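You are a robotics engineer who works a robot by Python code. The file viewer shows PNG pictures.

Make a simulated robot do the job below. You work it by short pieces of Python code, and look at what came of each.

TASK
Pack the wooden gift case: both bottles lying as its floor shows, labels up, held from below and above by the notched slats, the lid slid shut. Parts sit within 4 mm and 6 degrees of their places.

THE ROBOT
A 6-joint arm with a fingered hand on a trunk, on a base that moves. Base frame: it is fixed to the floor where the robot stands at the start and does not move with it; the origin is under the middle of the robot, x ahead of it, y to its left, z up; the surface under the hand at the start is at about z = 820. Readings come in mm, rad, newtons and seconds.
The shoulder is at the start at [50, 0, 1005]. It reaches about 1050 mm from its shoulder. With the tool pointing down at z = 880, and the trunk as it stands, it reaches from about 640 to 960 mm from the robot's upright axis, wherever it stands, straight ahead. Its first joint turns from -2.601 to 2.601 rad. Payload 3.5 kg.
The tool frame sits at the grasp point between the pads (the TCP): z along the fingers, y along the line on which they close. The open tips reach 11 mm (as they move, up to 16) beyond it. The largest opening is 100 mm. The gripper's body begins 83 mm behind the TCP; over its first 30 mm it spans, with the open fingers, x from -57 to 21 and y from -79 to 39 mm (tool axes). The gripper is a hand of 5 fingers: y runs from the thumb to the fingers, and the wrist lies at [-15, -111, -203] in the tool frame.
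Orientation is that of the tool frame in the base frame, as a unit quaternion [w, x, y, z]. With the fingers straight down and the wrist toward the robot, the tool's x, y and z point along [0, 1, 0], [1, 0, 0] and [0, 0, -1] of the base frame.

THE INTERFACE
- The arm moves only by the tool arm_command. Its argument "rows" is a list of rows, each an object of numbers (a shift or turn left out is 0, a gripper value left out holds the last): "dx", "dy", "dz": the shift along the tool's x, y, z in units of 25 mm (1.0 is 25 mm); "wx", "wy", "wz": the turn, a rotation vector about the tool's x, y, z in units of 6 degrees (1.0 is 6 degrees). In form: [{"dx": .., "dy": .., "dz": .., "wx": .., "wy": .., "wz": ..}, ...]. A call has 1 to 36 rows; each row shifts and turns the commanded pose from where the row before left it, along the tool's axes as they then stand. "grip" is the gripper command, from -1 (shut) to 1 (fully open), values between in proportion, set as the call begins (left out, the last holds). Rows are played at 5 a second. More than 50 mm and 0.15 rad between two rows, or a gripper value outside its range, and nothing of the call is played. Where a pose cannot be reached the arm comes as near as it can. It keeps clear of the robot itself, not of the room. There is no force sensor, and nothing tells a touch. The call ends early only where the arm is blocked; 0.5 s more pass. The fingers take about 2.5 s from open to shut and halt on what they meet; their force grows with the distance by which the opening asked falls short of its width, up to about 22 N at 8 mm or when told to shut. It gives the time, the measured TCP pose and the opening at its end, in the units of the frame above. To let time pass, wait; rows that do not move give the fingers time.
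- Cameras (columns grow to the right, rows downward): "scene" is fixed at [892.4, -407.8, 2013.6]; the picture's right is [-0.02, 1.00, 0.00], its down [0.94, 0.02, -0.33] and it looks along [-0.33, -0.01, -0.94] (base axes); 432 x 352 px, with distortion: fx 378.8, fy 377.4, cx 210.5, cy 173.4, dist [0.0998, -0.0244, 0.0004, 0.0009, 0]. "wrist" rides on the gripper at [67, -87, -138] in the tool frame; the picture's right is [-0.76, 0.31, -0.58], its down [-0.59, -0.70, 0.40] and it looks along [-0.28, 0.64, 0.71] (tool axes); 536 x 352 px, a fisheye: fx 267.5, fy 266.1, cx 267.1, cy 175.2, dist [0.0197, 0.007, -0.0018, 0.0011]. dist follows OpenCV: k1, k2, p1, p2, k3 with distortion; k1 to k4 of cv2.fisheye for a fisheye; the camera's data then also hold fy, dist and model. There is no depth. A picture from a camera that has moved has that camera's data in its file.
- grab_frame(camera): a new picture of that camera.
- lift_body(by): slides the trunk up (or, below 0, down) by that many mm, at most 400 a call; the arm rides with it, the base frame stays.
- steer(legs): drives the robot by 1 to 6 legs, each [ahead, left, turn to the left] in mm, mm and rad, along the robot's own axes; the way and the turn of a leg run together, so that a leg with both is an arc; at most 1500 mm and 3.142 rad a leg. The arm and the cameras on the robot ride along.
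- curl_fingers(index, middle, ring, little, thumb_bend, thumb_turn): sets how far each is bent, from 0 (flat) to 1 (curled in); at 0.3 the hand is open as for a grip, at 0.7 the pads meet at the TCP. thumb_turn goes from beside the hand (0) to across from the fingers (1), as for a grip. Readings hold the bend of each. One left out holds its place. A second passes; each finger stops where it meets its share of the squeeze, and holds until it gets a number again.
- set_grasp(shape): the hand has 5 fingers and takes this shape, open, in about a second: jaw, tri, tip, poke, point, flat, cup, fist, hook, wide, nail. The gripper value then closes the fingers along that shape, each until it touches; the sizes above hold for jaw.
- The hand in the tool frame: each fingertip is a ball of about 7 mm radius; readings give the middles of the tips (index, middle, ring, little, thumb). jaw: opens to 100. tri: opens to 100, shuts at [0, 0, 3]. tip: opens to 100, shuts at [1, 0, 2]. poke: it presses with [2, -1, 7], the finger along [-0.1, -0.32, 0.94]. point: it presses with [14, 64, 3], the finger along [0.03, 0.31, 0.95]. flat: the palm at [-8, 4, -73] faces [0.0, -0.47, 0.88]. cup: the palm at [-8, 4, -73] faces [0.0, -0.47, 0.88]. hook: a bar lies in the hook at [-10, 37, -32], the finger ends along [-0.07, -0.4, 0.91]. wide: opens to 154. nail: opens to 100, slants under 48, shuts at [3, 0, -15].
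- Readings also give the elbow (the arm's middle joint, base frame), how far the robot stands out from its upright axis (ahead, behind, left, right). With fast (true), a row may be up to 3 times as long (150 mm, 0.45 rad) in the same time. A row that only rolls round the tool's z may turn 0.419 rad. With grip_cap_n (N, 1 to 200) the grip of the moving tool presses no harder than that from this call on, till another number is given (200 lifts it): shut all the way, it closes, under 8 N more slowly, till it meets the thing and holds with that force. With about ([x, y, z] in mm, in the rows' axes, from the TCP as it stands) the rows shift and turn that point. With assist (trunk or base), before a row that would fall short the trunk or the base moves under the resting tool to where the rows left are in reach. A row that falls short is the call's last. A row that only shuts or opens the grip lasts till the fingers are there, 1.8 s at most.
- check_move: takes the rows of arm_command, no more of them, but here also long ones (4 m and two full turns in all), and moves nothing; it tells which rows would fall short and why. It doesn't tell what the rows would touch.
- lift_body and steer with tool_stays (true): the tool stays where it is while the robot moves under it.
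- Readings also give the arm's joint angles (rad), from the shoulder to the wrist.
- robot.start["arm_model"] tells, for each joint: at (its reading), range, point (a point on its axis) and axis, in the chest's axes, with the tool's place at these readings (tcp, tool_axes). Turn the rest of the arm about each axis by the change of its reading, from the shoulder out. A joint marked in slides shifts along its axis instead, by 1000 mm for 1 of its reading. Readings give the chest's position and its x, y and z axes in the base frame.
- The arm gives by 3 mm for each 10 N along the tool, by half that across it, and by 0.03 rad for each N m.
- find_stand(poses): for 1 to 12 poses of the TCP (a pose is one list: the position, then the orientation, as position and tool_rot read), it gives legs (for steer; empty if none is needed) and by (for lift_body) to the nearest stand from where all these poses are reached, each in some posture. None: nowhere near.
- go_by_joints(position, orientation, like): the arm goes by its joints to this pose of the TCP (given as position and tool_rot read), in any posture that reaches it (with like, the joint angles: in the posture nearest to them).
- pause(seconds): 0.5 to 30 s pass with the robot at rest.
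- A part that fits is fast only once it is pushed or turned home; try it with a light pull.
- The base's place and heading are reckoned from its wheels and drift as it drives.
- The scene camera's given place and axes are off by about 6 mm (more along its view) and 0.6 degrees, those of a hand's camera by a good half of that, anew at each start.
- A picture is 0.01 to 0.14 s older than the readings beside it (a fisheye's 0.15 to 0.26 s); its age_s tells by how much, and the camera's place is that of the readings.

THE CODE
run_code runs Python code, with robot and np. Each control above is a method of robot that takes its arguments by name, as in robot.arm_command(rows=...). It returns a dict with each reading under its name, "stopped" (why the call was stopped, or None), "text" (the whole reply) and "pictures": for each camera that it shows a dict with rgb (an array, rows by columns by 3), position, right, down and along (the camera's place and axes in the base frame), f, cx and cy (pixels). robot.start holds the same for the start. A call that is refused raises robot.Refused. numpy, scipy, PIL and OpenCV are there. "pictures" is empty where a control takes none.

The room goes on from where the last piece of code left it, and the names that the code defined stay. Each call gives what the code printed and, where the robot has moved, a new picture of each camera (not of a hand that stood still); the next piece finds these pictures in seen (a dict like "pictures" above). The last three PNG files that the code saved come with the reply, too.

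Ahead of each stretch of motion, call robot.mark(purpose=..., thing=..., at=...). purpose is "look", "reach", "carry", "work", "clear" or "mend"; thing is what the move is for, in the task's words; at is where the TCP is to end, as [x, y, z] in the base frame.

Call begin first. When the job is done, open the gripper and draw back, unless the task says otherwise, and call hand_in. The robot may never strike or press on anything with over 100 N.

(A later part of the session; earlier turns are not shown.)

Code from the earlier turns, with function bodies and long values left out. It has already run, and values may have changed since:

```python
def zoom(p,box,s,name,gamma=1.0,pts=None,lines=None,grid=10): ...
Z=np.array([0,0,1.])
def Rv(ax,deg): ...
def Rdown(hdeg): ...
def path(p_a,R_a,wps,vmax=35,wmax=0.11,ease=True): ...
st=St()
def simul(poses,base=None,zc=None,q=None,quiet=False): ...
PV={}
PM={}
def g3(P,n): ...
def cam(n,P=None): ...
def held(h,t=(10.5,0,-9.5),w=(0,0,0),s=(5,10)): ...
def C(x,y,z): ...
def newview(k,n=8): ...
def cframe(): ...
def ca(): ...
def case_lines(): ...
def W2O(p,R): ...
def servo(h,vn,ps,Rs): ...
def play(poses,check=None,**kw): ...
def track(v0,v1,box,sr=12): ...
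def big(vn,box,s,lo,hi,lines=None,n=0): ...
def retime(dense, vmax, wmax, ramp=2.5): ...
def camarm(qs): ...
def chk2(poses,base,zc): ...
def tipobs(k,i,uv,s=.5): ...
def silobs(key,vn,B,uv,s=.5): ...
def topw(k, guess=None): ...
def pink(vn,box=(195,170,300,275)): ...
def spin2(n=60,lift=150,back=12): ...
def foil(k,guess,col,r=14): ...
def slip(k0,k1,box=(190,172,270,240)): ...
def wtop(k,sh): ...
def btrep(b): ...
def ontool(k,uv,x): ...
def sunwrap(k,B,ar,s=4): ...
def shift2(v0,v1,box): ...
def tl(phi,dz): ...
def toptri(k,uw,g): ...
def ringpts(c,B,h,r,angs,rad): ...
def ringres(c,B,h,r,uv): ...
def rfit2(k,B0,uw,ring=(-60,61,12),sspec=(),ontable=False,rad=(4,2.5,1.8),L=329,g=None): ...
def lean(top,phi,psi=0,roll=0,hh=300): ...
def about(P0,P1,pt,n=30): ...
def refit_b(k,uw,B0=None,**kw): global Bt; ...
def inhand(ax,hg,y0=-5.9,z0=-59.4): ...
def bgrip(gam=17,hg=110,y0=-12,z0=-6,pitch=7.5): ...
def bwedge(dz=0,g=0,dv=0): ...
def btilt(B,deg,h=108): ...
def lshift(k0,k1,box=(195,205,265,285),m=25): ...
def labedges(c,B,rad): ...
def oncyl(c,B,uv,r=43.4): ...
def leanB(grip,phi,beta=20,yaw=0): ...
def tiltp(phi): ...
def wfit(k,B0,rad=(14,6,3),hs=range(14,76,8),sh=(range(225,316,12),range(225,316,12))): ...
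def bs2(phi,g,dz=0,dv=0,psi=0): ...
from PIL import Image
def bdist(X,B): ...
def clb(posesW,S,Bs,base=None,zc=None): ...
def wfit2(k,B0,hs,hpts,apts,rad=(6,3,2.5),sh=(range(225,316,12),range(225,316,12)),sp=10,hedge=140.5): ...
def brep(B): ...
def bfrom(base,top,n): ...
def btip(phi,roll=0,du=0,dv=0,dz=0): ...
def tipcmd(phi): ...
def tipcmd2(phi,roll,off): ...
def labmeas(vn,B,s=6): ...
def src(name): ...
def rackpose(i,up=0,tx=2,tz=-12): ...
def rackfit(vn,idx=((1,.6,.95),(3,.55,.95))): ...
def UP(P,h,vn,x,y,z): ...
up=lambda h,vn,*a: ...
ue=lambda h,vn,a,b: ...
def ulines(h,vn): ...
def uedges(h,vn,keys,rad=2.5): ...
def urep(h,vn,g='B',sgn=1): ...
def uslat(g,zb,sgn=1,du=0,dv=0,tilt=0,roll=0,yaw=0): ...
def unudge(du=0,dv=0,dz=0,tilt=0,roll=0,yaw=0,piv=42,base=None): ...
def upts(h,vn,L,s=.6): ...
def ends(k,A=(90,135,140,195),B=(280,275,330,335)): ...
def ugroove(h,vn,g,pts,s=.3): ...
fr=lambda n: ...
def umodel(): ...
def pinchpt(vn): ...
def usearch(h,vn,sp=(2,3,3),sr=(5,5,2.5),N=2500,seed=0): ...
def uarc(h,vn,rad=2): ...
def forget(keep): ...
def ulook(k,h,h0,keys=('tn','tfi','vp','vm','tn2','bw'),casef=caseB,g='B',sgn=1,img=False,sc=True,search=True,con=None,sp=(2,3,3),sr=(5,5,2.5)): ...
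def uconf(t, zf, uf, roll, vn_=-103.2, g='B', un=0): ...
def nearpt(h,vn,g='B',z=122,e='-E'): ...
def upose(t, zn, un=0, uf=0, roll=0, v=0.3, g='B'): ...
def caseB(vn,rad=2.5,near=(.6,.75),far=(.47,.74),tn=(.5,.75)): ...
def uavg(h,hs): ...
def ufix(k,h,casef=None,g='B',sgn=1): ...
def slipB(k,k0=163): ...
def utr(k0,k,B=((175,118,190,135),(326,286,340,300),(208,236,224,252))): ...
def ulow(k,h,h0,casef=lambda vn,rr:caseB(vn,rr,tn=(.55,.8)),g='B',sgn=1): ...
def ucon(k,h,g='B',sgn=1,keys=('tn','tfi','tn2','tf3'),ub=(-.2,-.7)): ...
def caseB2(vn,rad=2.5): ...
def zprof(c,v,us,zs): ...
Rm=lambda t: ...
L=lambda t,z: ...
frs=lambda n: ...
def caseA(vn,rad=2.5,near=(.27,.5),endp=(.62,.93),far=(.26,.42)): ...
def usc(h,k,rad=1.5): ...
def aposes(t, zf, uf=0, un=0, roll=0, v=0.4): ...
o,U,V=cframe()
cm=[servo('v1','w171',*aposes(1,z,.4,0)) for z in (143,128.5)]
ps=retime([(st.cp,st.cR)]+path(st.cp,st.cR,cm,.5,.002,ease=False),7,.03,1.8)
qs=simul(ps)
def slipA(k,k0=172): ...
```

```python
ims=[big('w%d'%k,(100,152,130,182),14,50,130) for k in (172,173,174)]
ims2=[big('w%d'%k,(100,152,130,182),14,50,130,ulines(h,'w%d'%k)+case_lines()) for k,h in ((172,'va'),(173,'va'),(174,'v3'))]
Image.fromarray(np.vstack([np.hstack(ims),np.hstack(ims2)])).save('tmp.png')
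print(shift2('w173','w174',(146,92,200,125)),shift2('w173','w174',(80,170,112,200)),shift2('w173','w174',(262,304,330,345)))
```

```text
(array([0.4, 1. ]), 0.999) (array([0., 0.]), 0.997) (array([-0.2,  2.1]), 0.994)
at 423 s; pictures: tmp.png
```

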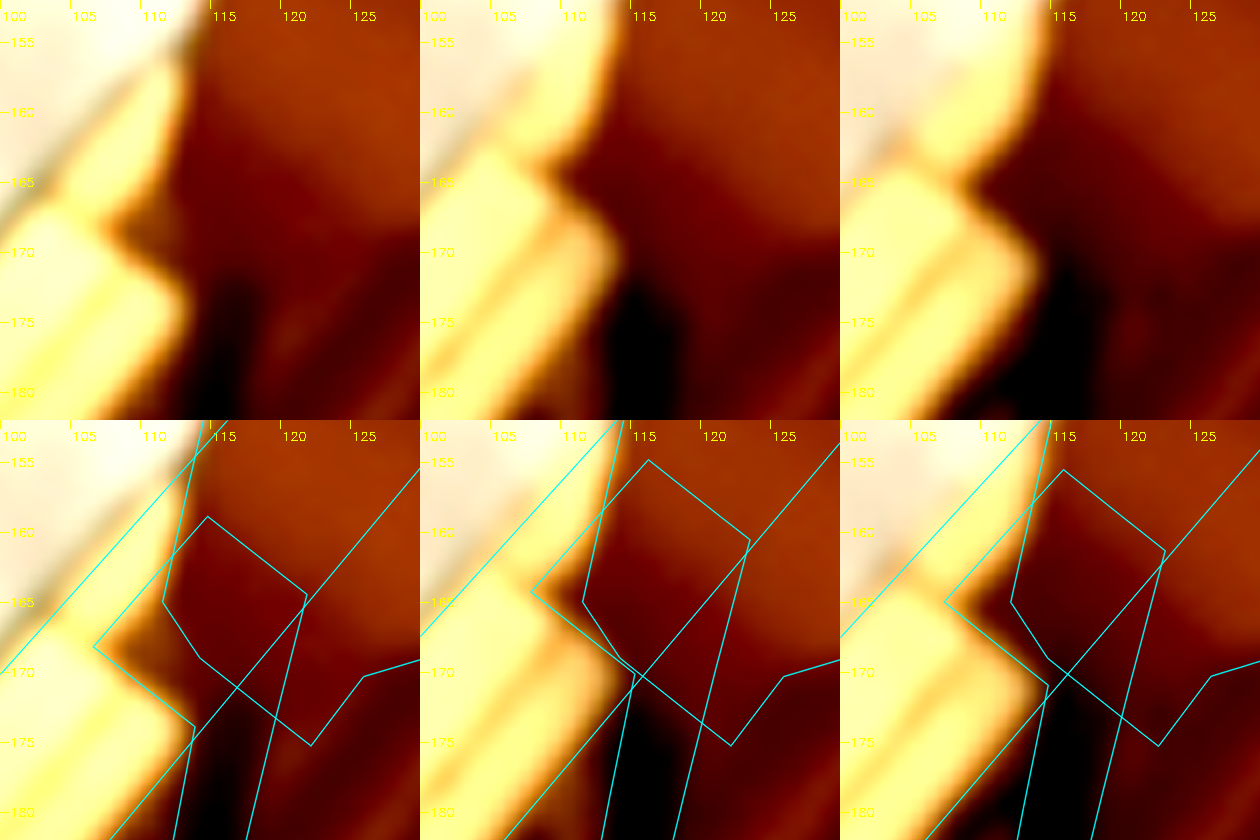

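```python
play([unudge(-.4,.2,.3),unudge(-.45,.25,-1,tilt=-.1),unudge(-.45,.25,-3.5,tilt=-.2)],check=False)
newview(175); slipA(175); ufix(175,'va',caseA,'A',-1); ends(175,(90,135,140,195),(295,275,345,335))
```

```text
t 424.0 stopped None pos [ 523.  -468.   978.4] err [ 0.71  0.26 -0.71] rot err deg [-0.13  0.    0.14] gap 5.1
 q [0.532, 1.527, 0.0, 0.079, 0.571, -1.307, -1.237] chest [-84.6, -673.3, 1210.3] base [-82.5, -671.3, 0.662]
 tips [[6.1, 8.0, 2.1], [-11.2, 9.1, 4.9], [-23.4, -21.8, -48.6], [-32.7, -19.5, -56.1], [0.1, -10.7, 3.0]] bend [0.7, 0.68, 0.99, 1.0, 0.69, 1.0]
slip [(0.25, -0.5, 1.0), (-0.5, 0.0, 1.0), (1.5, -0.25, 0.87)]
[5, 5, 4, 1, 3, 3, 1] [-0.59 -0.17  2.25]
('E', 0, 'H') [  -0.15 -102.74  122.65]
('-E', 0, 'H') [  1.19 104.22 119.04]
('E', 0, 0) [  -0.01 -101.85  174.2 ]
('-E', 0, 0) [  1.34 105.12 170.59]
rot vs seated (U,V,Z) [ 1.   -0.16  0.37] tool [102.53   4.09 160.11]
at 424 s; pictures: scene, wrist, tmp.png
```

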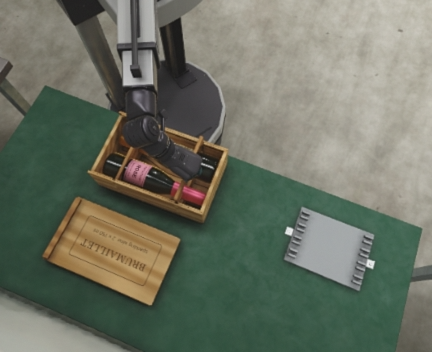

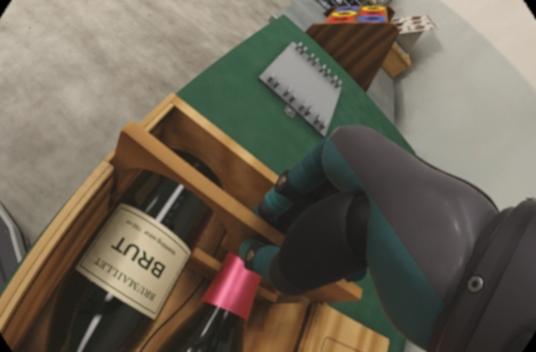

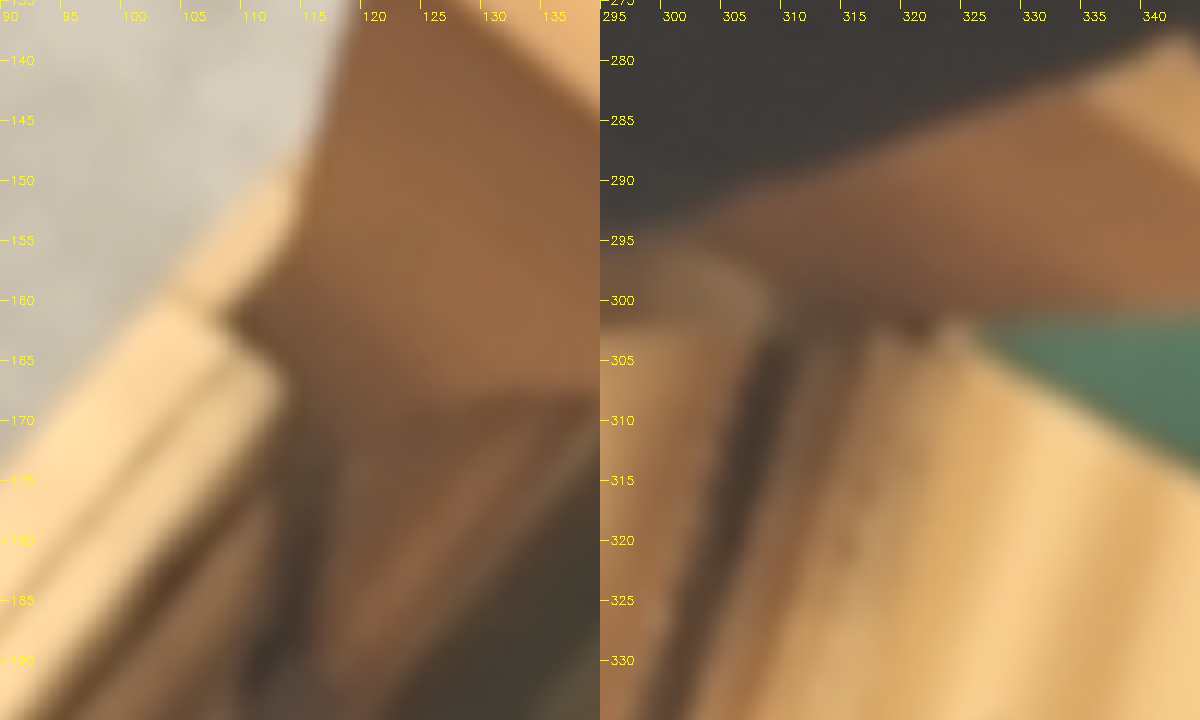

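```python
for n in ['unudge','ufix','slipA','ends','newview','play','ucon','ulook','utr']:
    try:
        src(n)
    except Exception as e:
        print(n,e)
```

```text
at 424 s; pictures: none, as the robot has not moved
```

```python
for n in ['unudge','ufix','slipA','ends','newview','play','ucon','ulook','utr']:
    try:
        print(src(n))
    except Exception as e:
        print(n,e)
```

```text
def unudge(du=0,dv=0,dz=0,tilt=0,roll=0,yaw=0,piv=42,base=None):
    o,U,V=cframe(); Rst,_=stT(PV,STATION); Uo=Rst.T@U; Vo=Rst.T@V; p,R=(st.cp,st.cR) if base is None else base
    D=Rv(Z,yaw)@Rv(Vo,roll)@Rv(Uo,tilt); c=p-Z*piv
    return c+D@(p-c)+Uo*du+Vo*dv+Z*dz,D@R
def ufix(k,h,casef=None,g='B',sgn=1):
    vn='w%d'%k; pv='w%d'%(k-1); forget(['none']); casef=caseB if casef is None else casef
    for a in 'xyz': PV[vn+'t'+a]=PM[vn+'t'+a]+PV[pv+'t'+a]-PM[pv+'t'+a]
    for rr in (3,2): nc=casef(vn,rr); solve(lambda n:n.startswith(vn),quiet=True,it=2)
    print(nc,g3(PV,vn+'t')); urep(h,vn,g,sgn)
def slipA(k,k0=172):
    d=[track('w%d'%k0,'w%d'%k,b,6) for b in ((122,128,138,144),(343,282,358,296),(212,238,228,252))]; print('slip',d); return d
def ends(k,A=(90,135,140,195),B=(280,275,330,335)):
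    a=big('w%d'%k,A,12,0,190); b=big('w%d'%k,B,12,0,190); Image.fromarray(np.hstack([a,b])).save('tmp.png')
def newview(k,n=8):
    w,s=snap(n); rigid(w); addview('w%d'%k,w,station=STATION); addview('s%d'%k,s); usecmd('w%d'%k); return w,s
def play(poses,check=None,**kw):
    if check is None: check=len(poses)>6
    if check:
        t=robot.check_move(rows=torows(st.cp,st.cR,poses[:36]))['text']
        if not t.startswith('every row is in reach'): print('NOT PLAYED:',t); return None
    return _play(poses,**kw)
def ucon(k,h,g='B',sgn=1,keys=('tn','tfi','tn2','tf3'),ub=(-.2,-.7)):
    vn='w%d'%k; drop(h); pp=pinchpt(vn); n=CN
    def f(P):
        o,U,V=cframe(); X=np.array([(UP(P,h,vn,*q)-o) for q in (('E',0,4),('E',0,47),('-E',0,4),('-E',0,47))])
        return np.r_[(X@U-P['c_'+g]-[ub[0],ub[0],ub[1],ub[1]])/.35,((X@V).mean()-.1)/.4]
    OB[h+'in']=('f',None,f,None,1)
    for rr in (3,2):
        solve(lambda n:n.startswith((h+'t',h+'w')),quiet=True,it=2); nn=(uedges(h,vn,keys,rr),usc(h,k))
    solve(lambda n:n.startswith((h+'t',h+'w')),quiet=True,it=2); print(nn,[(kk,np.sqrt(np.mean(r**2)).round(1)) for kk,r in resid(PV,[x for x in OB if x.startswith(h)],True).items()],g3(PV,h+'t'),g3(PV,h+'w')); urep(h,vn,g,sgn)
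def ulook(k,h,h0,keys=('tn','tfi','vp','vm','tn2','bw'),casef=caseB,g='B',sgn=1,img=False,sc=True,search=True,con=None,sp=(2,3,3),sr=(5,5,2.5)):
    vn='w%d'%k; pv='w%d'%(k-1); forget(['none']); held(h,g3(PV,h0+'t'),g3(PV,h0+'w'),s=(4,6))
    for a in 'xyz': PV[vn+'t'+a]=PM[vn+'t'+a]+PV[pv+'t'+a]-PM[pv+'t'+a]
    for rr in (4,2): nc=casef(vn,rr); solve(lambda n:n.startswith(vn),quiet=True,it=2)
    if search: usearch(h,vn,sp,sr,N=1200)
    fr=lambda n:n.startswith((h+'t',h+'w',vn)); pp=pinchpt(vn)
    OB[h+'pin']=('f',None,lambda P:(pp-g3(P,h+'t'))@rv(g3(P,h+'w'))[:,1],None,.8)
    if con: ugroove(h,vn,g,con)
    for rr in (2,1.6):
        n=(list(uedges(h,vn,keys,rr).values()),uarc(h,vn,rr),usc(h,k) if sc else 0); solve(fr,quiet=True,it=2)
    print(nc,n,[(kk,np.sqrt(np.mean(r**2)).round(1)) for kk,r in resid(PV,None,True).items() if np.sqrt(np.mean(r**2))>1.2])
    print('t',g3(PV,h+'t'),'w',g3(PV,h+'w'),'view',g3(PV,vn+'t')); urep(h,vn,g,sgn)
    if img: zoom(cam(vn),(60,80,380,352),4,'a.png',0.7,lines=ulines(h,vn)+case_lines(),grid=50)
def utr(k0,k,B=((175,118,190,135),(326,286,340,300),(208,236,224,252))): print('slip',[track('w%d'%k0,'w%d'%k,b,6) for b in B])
at 424 s; pictures: none, as the robot has not moved
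```

```python
p1=unudge(0,-0.3,-1.5,tilt=-0.6)
p2=unudge(0,-0.3,-4.5,tilt=-0.7)
r=play([p1,p2],check=False)
newview(176); slipA(176); ufix(176,'va',caseA,'A',-1); ends(176,(90,135,140,195),(295,275,345,335))
```

```text
t 424.7 stopped None pos [ 521.6 -468.5  973. ] err [ 0.09 -0.49 -1.6 ] rot err deg [0.02 0.21 0.04] gap 5.1
 q [0.532, 1.518, 0.0, 0.077, 0.574, -1.292, -1.246] chest [-84.6, -673.3, 1210.3] base [-82.5, -671.3, 0.662]
 tips [[6.1, 8.0, 2.1], [-11.2, 9.1, 4.9], [-23.4, -21.8, -48.6], [-32.7, -19.5, -56.1], [0.1, -10.7, 3.0]] bend [0.7, 0.68, 0.99, 1.0, 0.69, 1.0]
slip [(0.75, -1.0, 1.0), (-0.75, 0.25, 0.99), (2.0, -1.5, 0.81)]
[5, 5, 4, 1, 2, 3, 1] [-0.35  1.15  1.77]
('E', 0, 'H') [   0.06 -103.3   116.87]
('-E', 0, 'H') [  1.35 103.69 114.82]
('E', 0, 0) [   0.02 -102.79  168.42]
('-E', 0, 0) [  1.31 104.2  166.38]
rot vs seated (U,V,Z) [0.57 0.05 0.36] tool [102.57   3.25 155.14]
at 425 s; pictures: scene, wrist, tmp.png
```

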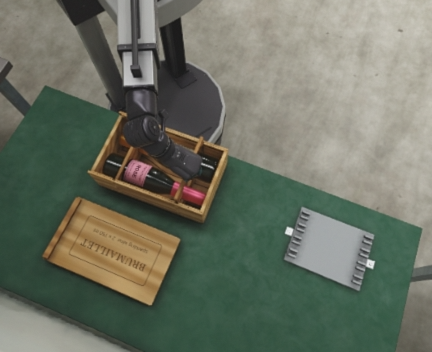

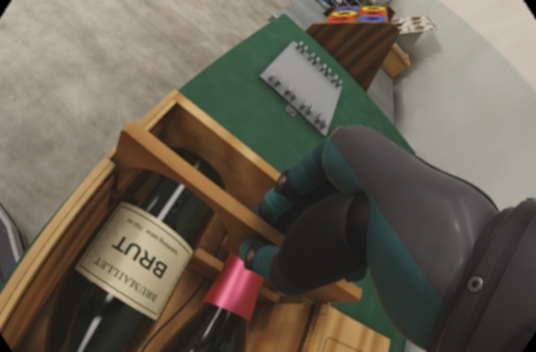

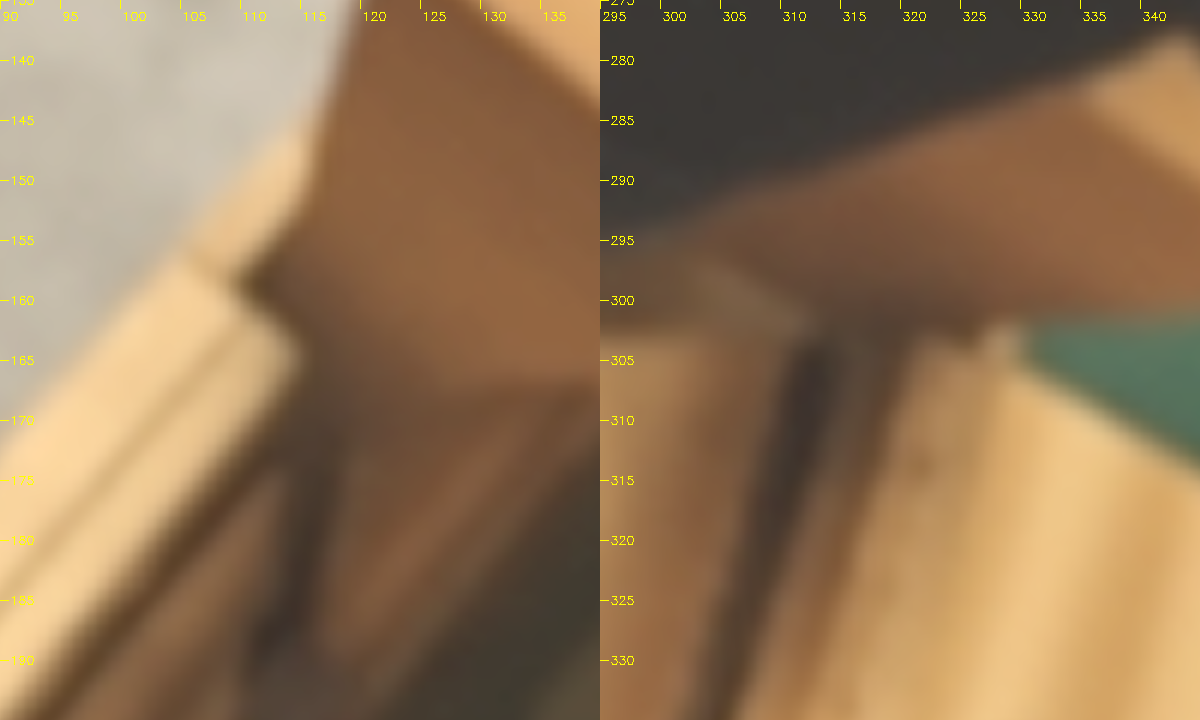

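```python
p1=unudge(-0.2,0,-4,tilt=-0.4)
p2=unudge(-0.3,0,-9,tilt=-0.5)
r=play([p1,p2],check=False)
newview(177); slipA(177); ufix(177,'va',caseA,'A',-1); ends(177,(90,135,140,195),(295,275,345,335))
```

```text
t 425.6 stopped None pos [ 522.1 -468.8  963.5] err [ 1.03 -0.62 -2.1 ] rot err deg [-0.27  0.06  0.16] gap 6.1
 q [0.531, 1.501, 0.0, 0.075, 0.569, -1.267, -1.26] chest [-84.6, -673.2, 1210.3] base [-82.5, -671.3, 0.662]
 tips [[6.1, 8.0, 2.1], [-10.8, 8.3, 5.7], [-23.4, -21.8, -48.6], [-32.7, -19.5, -56.1], [0.3, -12.0, 4.7]] bend [0.7, 0.68, 0.99, 1.0, 0.69, 1.0]
slip [(1.25, -1.0, 1.0), (-1.25, 0.5, 0.98), (1.5, -2.5, 0.81)]
[5, 5, 4, 1, 1, 3, 1] [-1.18  0.31  1.39]
('E', 0, 'H') [  -0.99 -102.81  103.99]
('-E', 0, 'H') [  0.44 104.18 104.59]
('E', 0, 0) [  -0.78 -102.96  155.54]
('-E', 0, 0) [  0.65 104.03 156.15]
rot vs seated (U,V,Z) [-0.17 -0.23  0.39] tool [101.78   3.23 143.62]
at 426 s; pictures: scene, wrist, tmp.png
```

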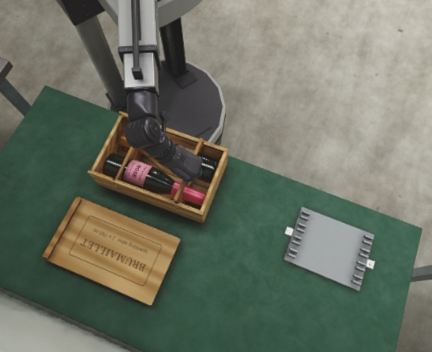

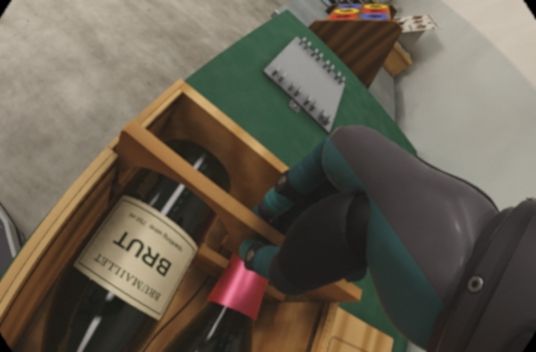

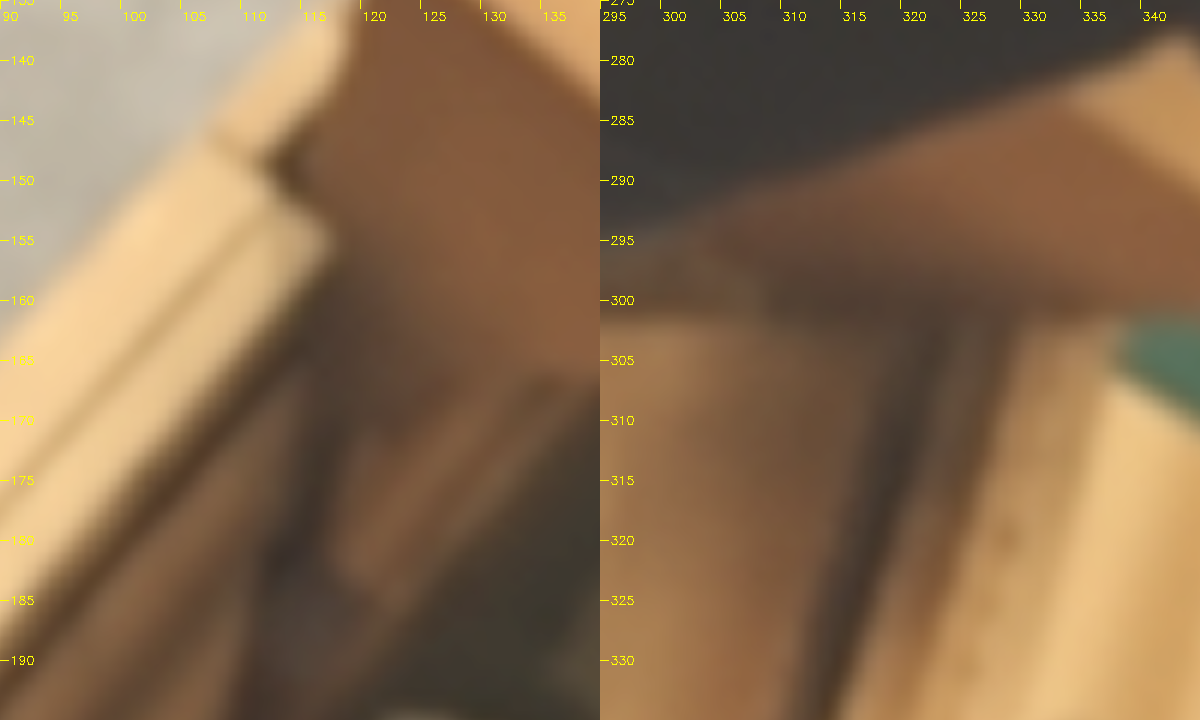

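```python
ps=[unudge(0.1*i,-0.05*i,-6*i) for i in (1,2,3)]
r=play(ps,check=False)
newview(178); slipA(178); ufix(178,'va',caseA,'A',-1); ends(178,(95,115,145,175),(305,275,355,335))
```

```text
t 426.7 stopped None pos [ 521.7 -468.4  947.1] err [ 0.68 -0.55 -0.5 ] rot err deg [-0.27  0.06  0.05] gap 5.7
 q [0.527, 1.471, 0.0, 0.077, 0.572, -1.241, -1.274] chest [-84.5, -673.7, 1210.3] base [-82.5, -671.4, 0.662]
 tips [[6.6, 8.5, 2.4], [-10.4, 8.7, 5.0], [-23.4, -21.8, -48.6], [-32.7, -19.5, -56.1], [0.1, -10.0, 3.2]] bend [0.69, 0.67, 0.99, 1.0, 0.7, 1.0]
slip [(4.0, -4.0, 1.0), (-6.0, -1.75, 0.87), (3.25, -6.0, 0.29)]
[4, 5, 4, 1, 0, 0, 1] [-1.01  0.65  0.21]
('E', 0, 'H') [  -0.12 -103.17   87.29]
('-E', 0, 'H') [  1.41 103.83  87.96]
('E', 0, 0) [   0.05 -103.33  138.85]
('-E', 0, 0) [  1.58 103.66 139.51]
rot vs seated (U,V,Z) [-0.19 -0.19  0.42] tool [102.67   2.86 126.95]
at 427 s; pictures: scene, wrist, tmp.png
```

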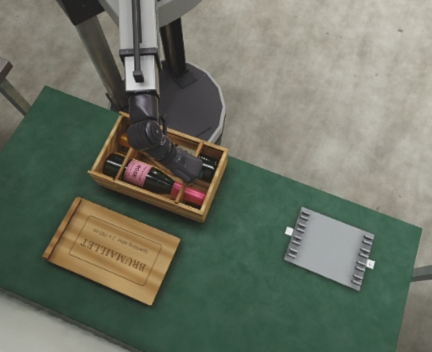

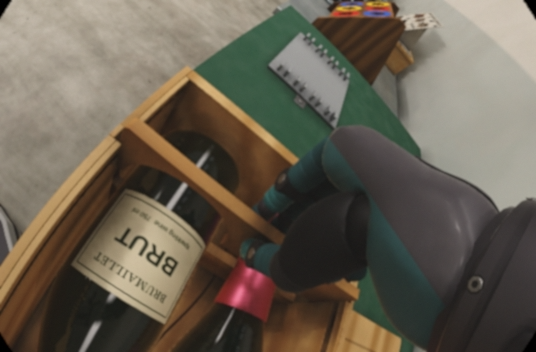

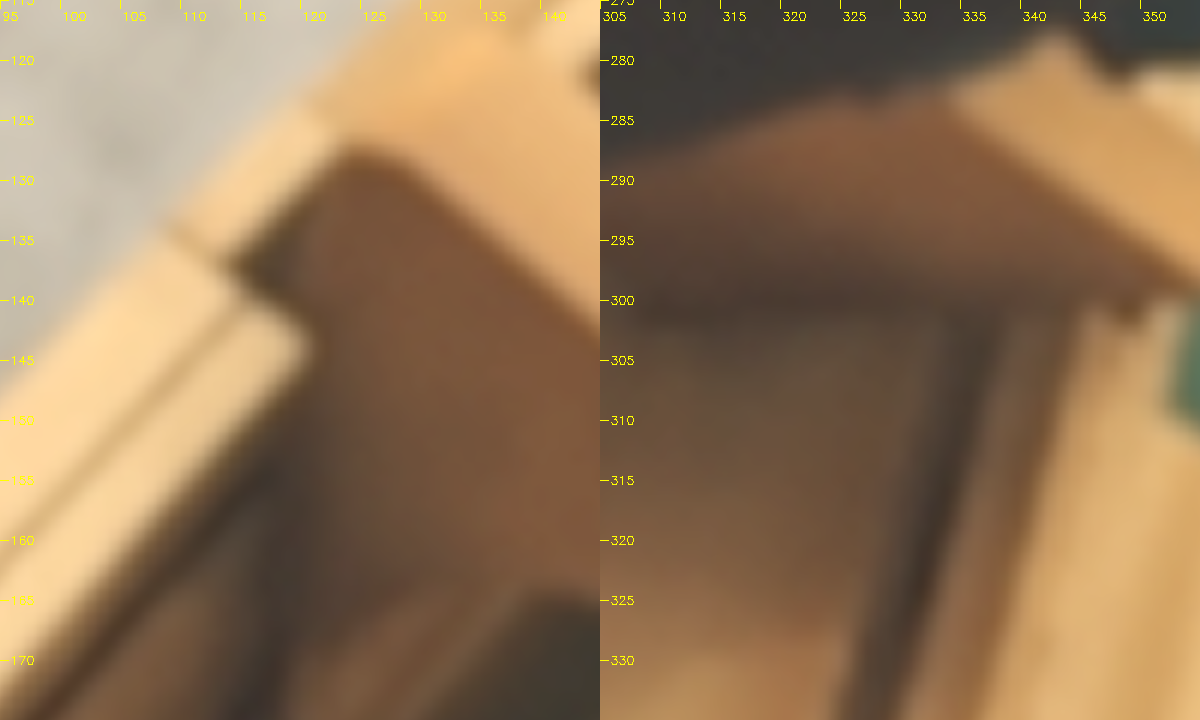

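```python
print(g3(PV,'vat'),g3(PV,'vaw'))
held('vb',g3(PV,'vat'),g3(PV,'vaw'),s=(4,6))
ucon(178,'vb','A',-1,ub=(.2,.7))
zoom(cam('w178'),(60,60,400,352),3.5,'a.png',0.7,lines=ulines('vb','w178'),grid=50)
Image.fromarray(np.hstack([big('w177',(90,100,380,330),2.4,0,220),big('w178',(90,100,380,330),2.4,0,220)])).save('b.png')
```

```text
[  2.57  -1.41 -12.21] [-2.22  0.53  0.66]
({'tn': 5, 'tfi': 3, 'tn2': 2, 'tf3': 2}, 4) [('vbin', np.float64(0.1)), ('vbw178tn', np.float64(0.2)), ('vbw178tn2', np.float64(0.1)), ('vbw178tf3', np.float64(0.8)), ('vbs178t01', np.float64(0.5)), ('vbs178t0-1', np.float64(0.2)), ('vbs178t11', np.float64(0.5)), ('vbs178t1-1', np.float64(0.5)), ('vbw178tfi', np.float64(0.3))] [  1.62  -1.82 -13.97] [-2.35  2.98  0.91]
('E', 0, 'H') [   0.21 -104.36   93.53]
('-E', 0, 'H') [  0.63 102.48  85.37]
('E', 0, 0) [   0.29 -102.32  145.05]
('-E', 0, 0) [  0.7  104.52 136.89]
rot vs seated (U,V,Z) [ 2.26 -0.08  0.12] tool [102.67   2.86 126.95]
at 427 s; pictures: a.png, tmp.png, b.png
```

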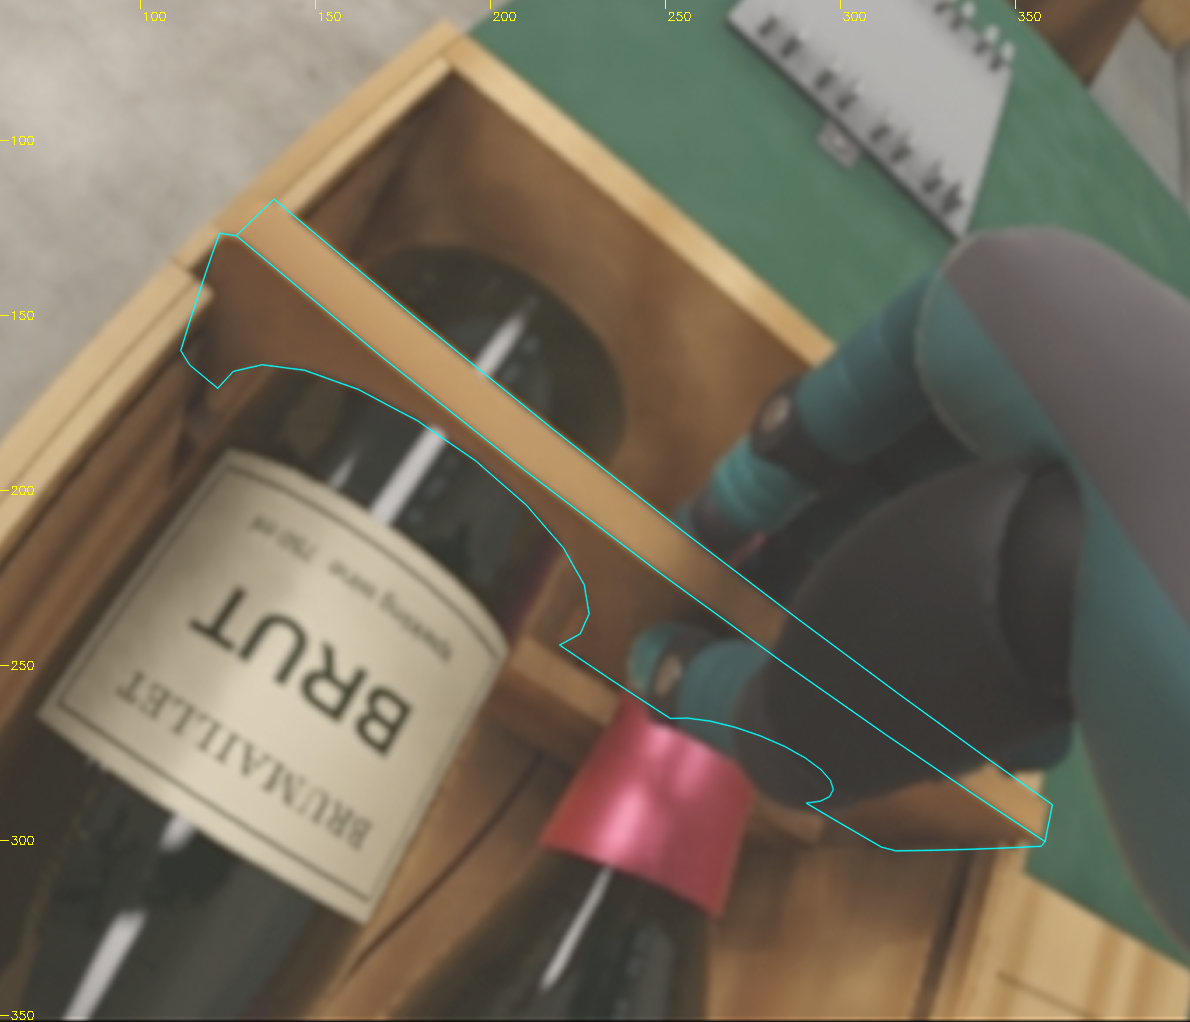

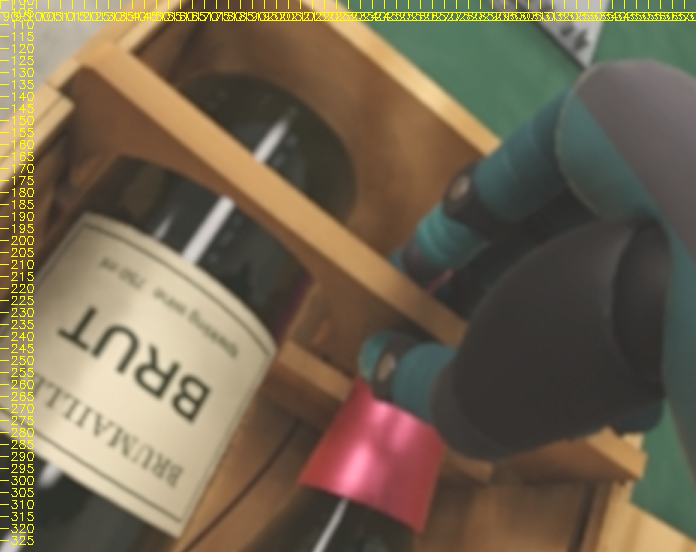

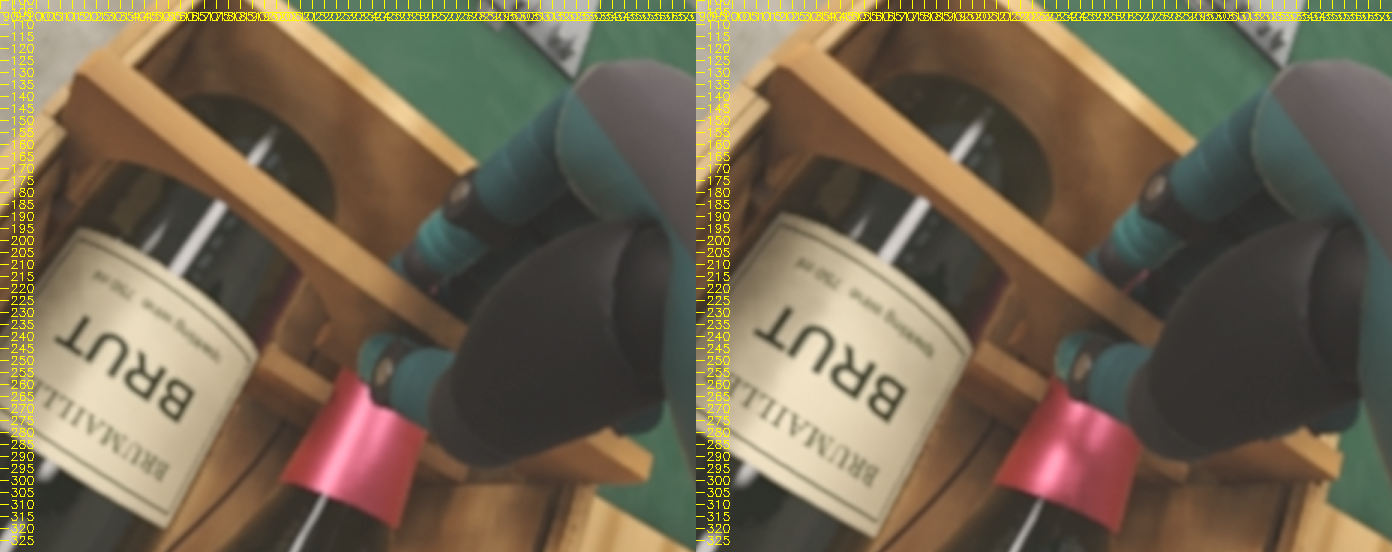

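```python
ps=[unudge(0,0.2,1.5,tilt=-1.0,piv=14),unudge(0,0.4,2.0,tilt=-2.0,piv=14)]
r=play(ps,check=False)
newview(179); slipA(179,178); ufix(179,'vb',caseA,'A',-1)
held('vc',g3(PV,'vbt'),g3(PV,'vbw'),s=(4,6)); ucon(179,'vc','A',-1,ub=(.2,.7))
zoom(cam('w179'),(60,60,400,352),3.5,'a.png',0.7,lines=ulines('vc','w179'),grid=50)
```

```text
t 427.6 stopped None pos [ 521.3 -466.9  949.6] err [0.36 0.93 0.01] rot err deg [-0.28  0.09  0.08] gap 6.4
 q [0.522, 1.475, 0.0, 0.068, 0.562, -1.213, -1.285] chest [-84.7, -673.3, 1210.3] base [-82.6, -671.3, 0.662]
 tips [[5.6, 8.6, 2.0], [-11.2, 7.4, 5.6], [-23.4, -21.8, -48.6], [-32.7, -19.5, -56.1], [-0.8, -12.0, 4.7]] bend [0.69, 0.68, 0.99, 1.0, 0.7, 1.0]
slip [(0.0, 0.0, 1.0), (-3.25, 0.25, 0.96), (-0.75, 1.0, 0.98)]
[4, 5, 4, 1, 0, 2, 1] [-0.5  -0.09 -0.22]
('E', 0, 'H') [   0.29 -103.94   91.45]
('-E', 0, 'H') [  0.77 103.06  90.48]
('E', 0, 0) [   0.37 -103.7   143.01]
('-E', 0, 0) [  0.85 103.3  142.04]
rot vs seated (U,V,Z) [ 0.27 -0.09  0.13] tool [102.79   2.05 128.58]
({'tn': 5, 'tfi': 3, 'tn2': 2, 'tf3': 1}, 4) [('vcin', np.float64(0.2)), ('vcw179tn', np.float64(0.2)), ('vcw179tfi', np.float64(0.2)), ('vcw179tn2', np.float64(0.1)), ('vcw179tf3', np.float64(0.4)), ('vcs179t01', np.float64(0.0)), ('vcs179t0-1', np.float64(0.0)), ('vcs179t11', np.float64(1.4)), ('vcs179t1-1', np.float64(1.4))] [  0.89  -2.07 -12.86] [-2.59  3.81  0.92]
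('E', 0, 'H') [   0.25 -103.89   91.89]
('-E', 0, 'H') [  0.65 103.07  87.92]
('E', 0, 0) [   0.13 -102.9   143.44]
('-E', 0, 0) [  0.53 104.06 139.47]
rot vs seated (U,V,Z) [1.1  0.14 0.11] tool [102.79   2.05 128.58]
at 428 s; pictures: scene, wrist, a.png
```

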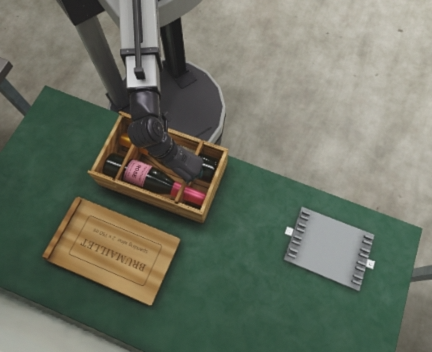

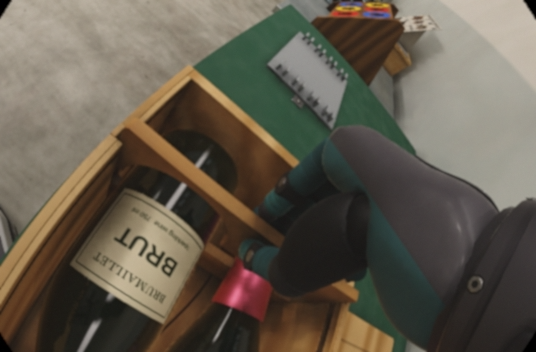

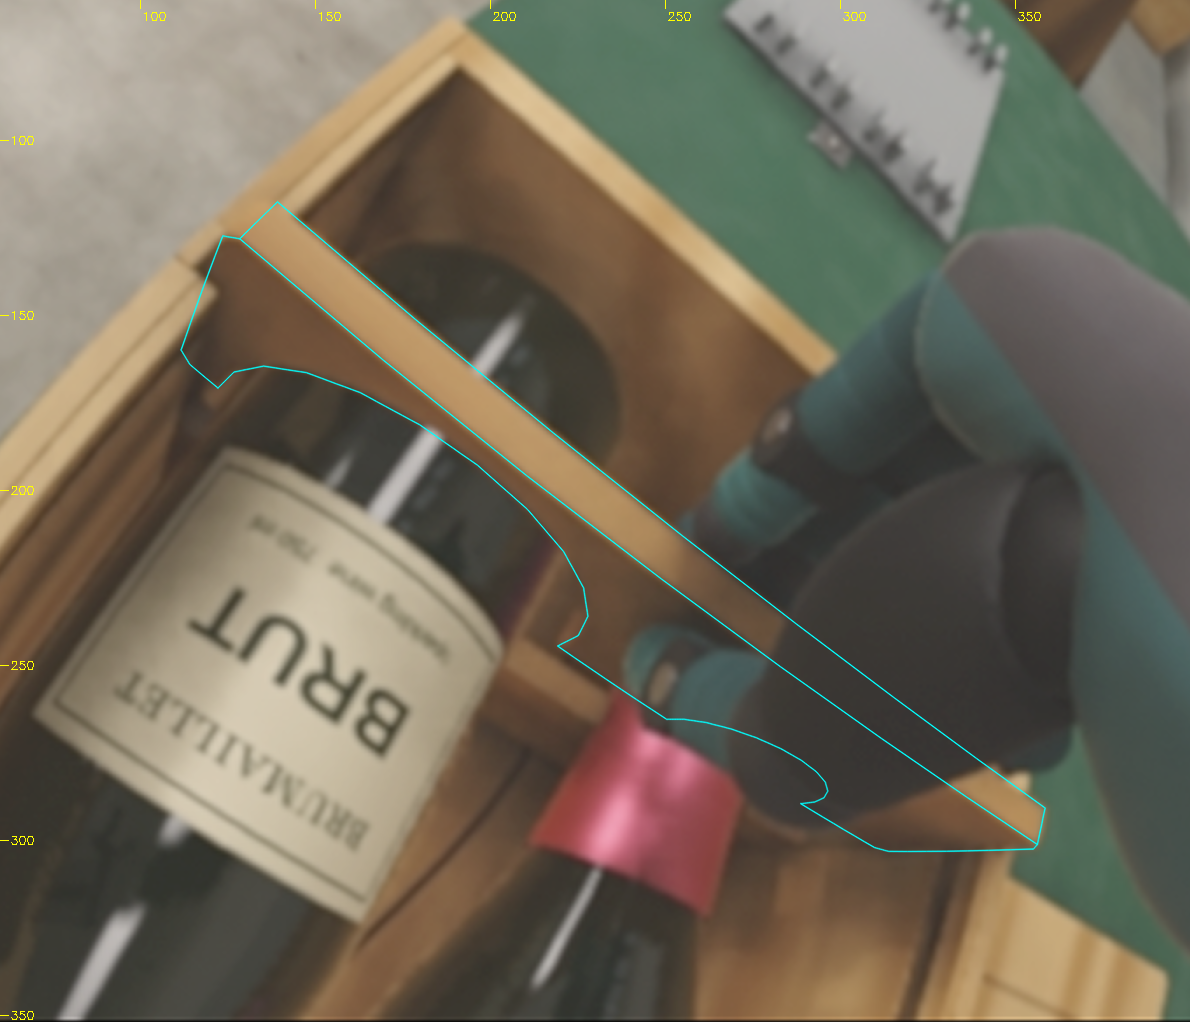

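```python
ps=[unudge(0,1.3,0,tilt=-0.8,piv=14),unudge(0,1.4,-4.5,tilt=-0.9,piv=14),unudge(0,1.4,-9,tilt=-0.9,piv=14)]
r=play(ps,check=False)
newview(180); slipA(180,179); ufix(180,'vc',caseA,'A',-1)
held('vd',g3(PV,'vct'),g3(PV,'vcw'),s=(4,6)); ucon(180,'vd','A',-1,ub=(.2,.7))
zoom(cam('w180'),(60,60,400,352),3.5,'a.png',0.7,lines=ulines('vd','w180'),grid=50)
```

```text
t 428.7 stopped None pos [ 521.2 -466.3  939.1] err [-0.86  1.89 -1.49] rot err deg [0.1  0.12 0.11] gap 4.9
 q [0.522, 1.457, 0.0, 0.068, 0.567, -1.187, -1.304] chest [-83.4, -672.7, 1209.4] base [-82.6, -671.3, 0.662]
 tips [[4.9, 7.2, 1.7], [-10.6, 7.6, 4.3], [-23.4, -21.8, -48.6], [-32.7, -19.5, -56.1], [1.6, -11.8, 2.1]] bend [0.7, 0.69, 0.99, 1.0, 0.66, 1.0]
slip [(1.25, 6.0, 0.98), (4.75, 1.0, 0.86), (2.0, -2.25, 0.92)]
[4, 5, 4, 1, 0, 1, 1] [-0.82  0.2   0.6 ]
('E', 0, 'H') [   0.87 -103.03   81.4 ]
('-E', 0, 'H') [  1.54 103.97  80.37]
('E', 0, 0) [   0.47 -102.77  132.96]
('-E', 0, 0) [  1.15 104.23 131.93]
rot vs seated (U,V,Z) [0.29 0.44 0.19] tool [103.34   2.38 119.6 ]
({'tn': 5, 'tfi': 3, 'tn2': 2, 'tf3': 1}, 4) [('vdin', np.float64(0.2)), ('vdw180tn', np.float64(0.1)), ('vdw180tfi', np.float64(0.1)), ('vdw180tn2', np.float64(0.3)), ('vdw180tf3', np.float64(0.6)), ('vds180t01', np.float64(0.3)), ('vds180t0-1', np.float64(0.5)), ('vds180t11', np.float64(1.3)), ('vds180t1-1', np.float64(1.3))] [  2.37  -2.56 -13.21] [-2.3   1.56  1.01]
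('E', 0, 'H') [   0.23 -102.43   77.65]
('-E', 0, 'H') [  0.69 104.45  84.75]
('E', 0, 0) [   0.08 -104.2   129.17]
('-E', 0, 0) [  0.53 102.68 136.27]
rot vs seated (U,V,Z) [-1.96  0.17  0.13] tool [103.34   2.38 119.6 ]
at 429 s; pictures: scene, wrist, a.png
```

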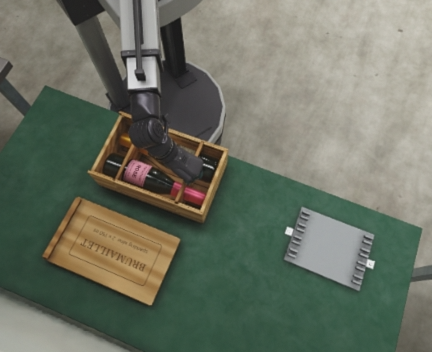

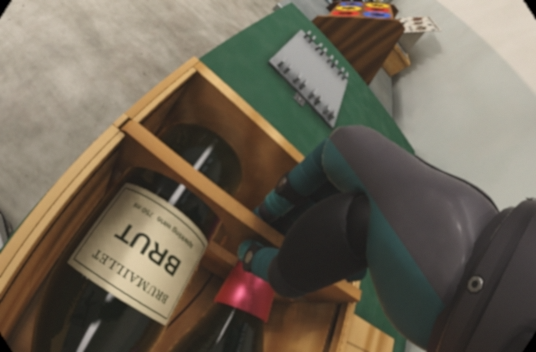

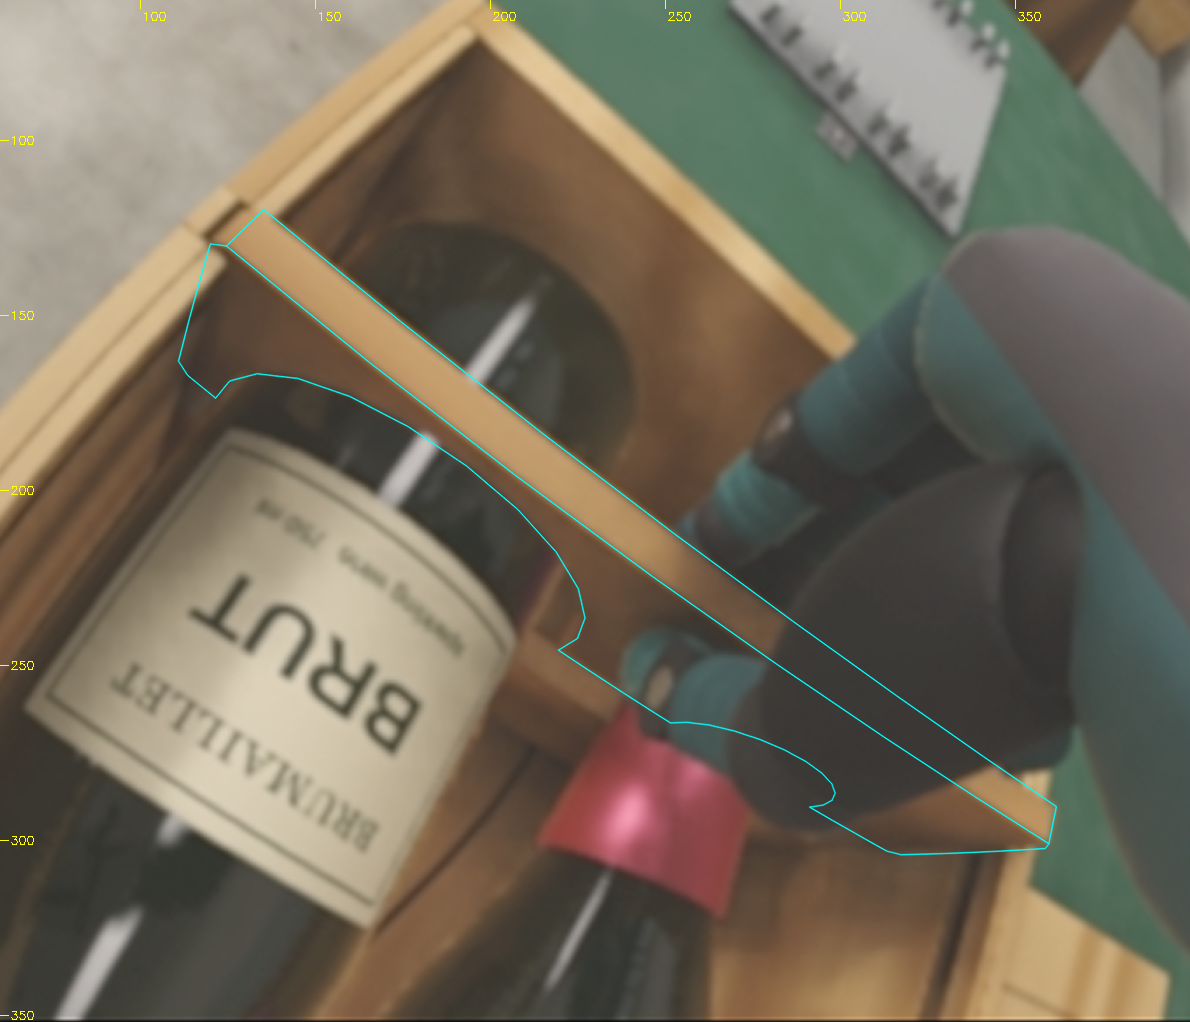

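```python
ps=[unudge(0,-0.7,0,tilt=1.1,piv=14),unudge(0,-0.7,-4.5,tilt=1.1,piv=14),unudge(0,-0.7,-9,tilt=1.0,piv=14)]
r=play(ps,check=False)
newview(181); slipA(181,180); ufix(181,'vd',caseA,'A',-1)
held('ve',g3(PV,'vdt'),g3(PV,'vdw'),s=(4,6)); ucon(181,'ve','A',-1,ub=(.2,.7))
zoom(cam('w181'),(60,60,400,352),3.5,'a.png',0.7,lines=ulines('ve','w181'),grid=50)
```

```text
t 430.4 stopped None pos [ 523.3 -468.   931.7] err [1.67 0.05 0.11] rot err deg [-0.2  -0.02  0.09] gap 5.4
 q [0.525, 1.442, 0.0, 0.072, 0.569, -1.189, -1.306] chest [-83.2, -673.1, 1209.4] base [-82.5, -671.3, 0.662]
 tips [[6.1, 10.1, 2.1], [-11.2, 9.4, 5.2], [-23.4, -21.8, -48.6], [-32.7, -19.5, -56.1], [-0.5, -8.8, 4.1]] bend [0.69, 0.67, 0.99, 1.0, 0.7, 1.0]
slip [(6.0, -3.25, 0.9), (1.25, -0.25, 0.6), (6.0, 1.0, 0.79)]
[4, 4, 4, 1, 0, 1, 1] [-1.61 -0.    0.28]
('E', 0, 'H') [  -1.75 -102.17   70.33]
('-E', 0, 'H') [ -1.42 104.79  74.45]
('E', 0, 0) [  -1.7  -103.19  121.88]
('-E', 0, 0) [ -1.37 103.77 126.  ]
rot vs seated (U,V,Z) [-1.14 -0.06  0.09] tool [101.45   3.23 110.76]
({'tn': 5, 'tfi': 3, 'tn2': 2, 'tf3': 2}, 4) [('vein', np.float64(0.2)), ('vew181tn', np.float64(0.3)), ('vew181tfi', np.float64(0.4)), ('vew181tn2', np.float64(0.5)), ('vew181tf3', np.float64(0.9)), ('ves181t01', np.float64(0.5)), ('ves181t0-1', np.float64(0.2)), ('ves181t11', np.float64(0.5)), ('ves181t1-1', np.float64(0.5))] [  2.36  -0.53 -14.22] [-2.2   2.95  0.95]
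('E', 0, 'H') [   0.17 -103.51   73.77]
('-E', 0, 'H') [  0.6  103.49  72.85]
('E', 0, 0) [   0.32 -103.29  125.32]
('-E', 0, 0) [  0.75 103.71 124.41]
rot vs seated (U,V,Z) [ 0.25 -0.17  0.12] tool [101.45   3.23 110.76]
at 430 s; pictures: scene, wrist, a.png
```

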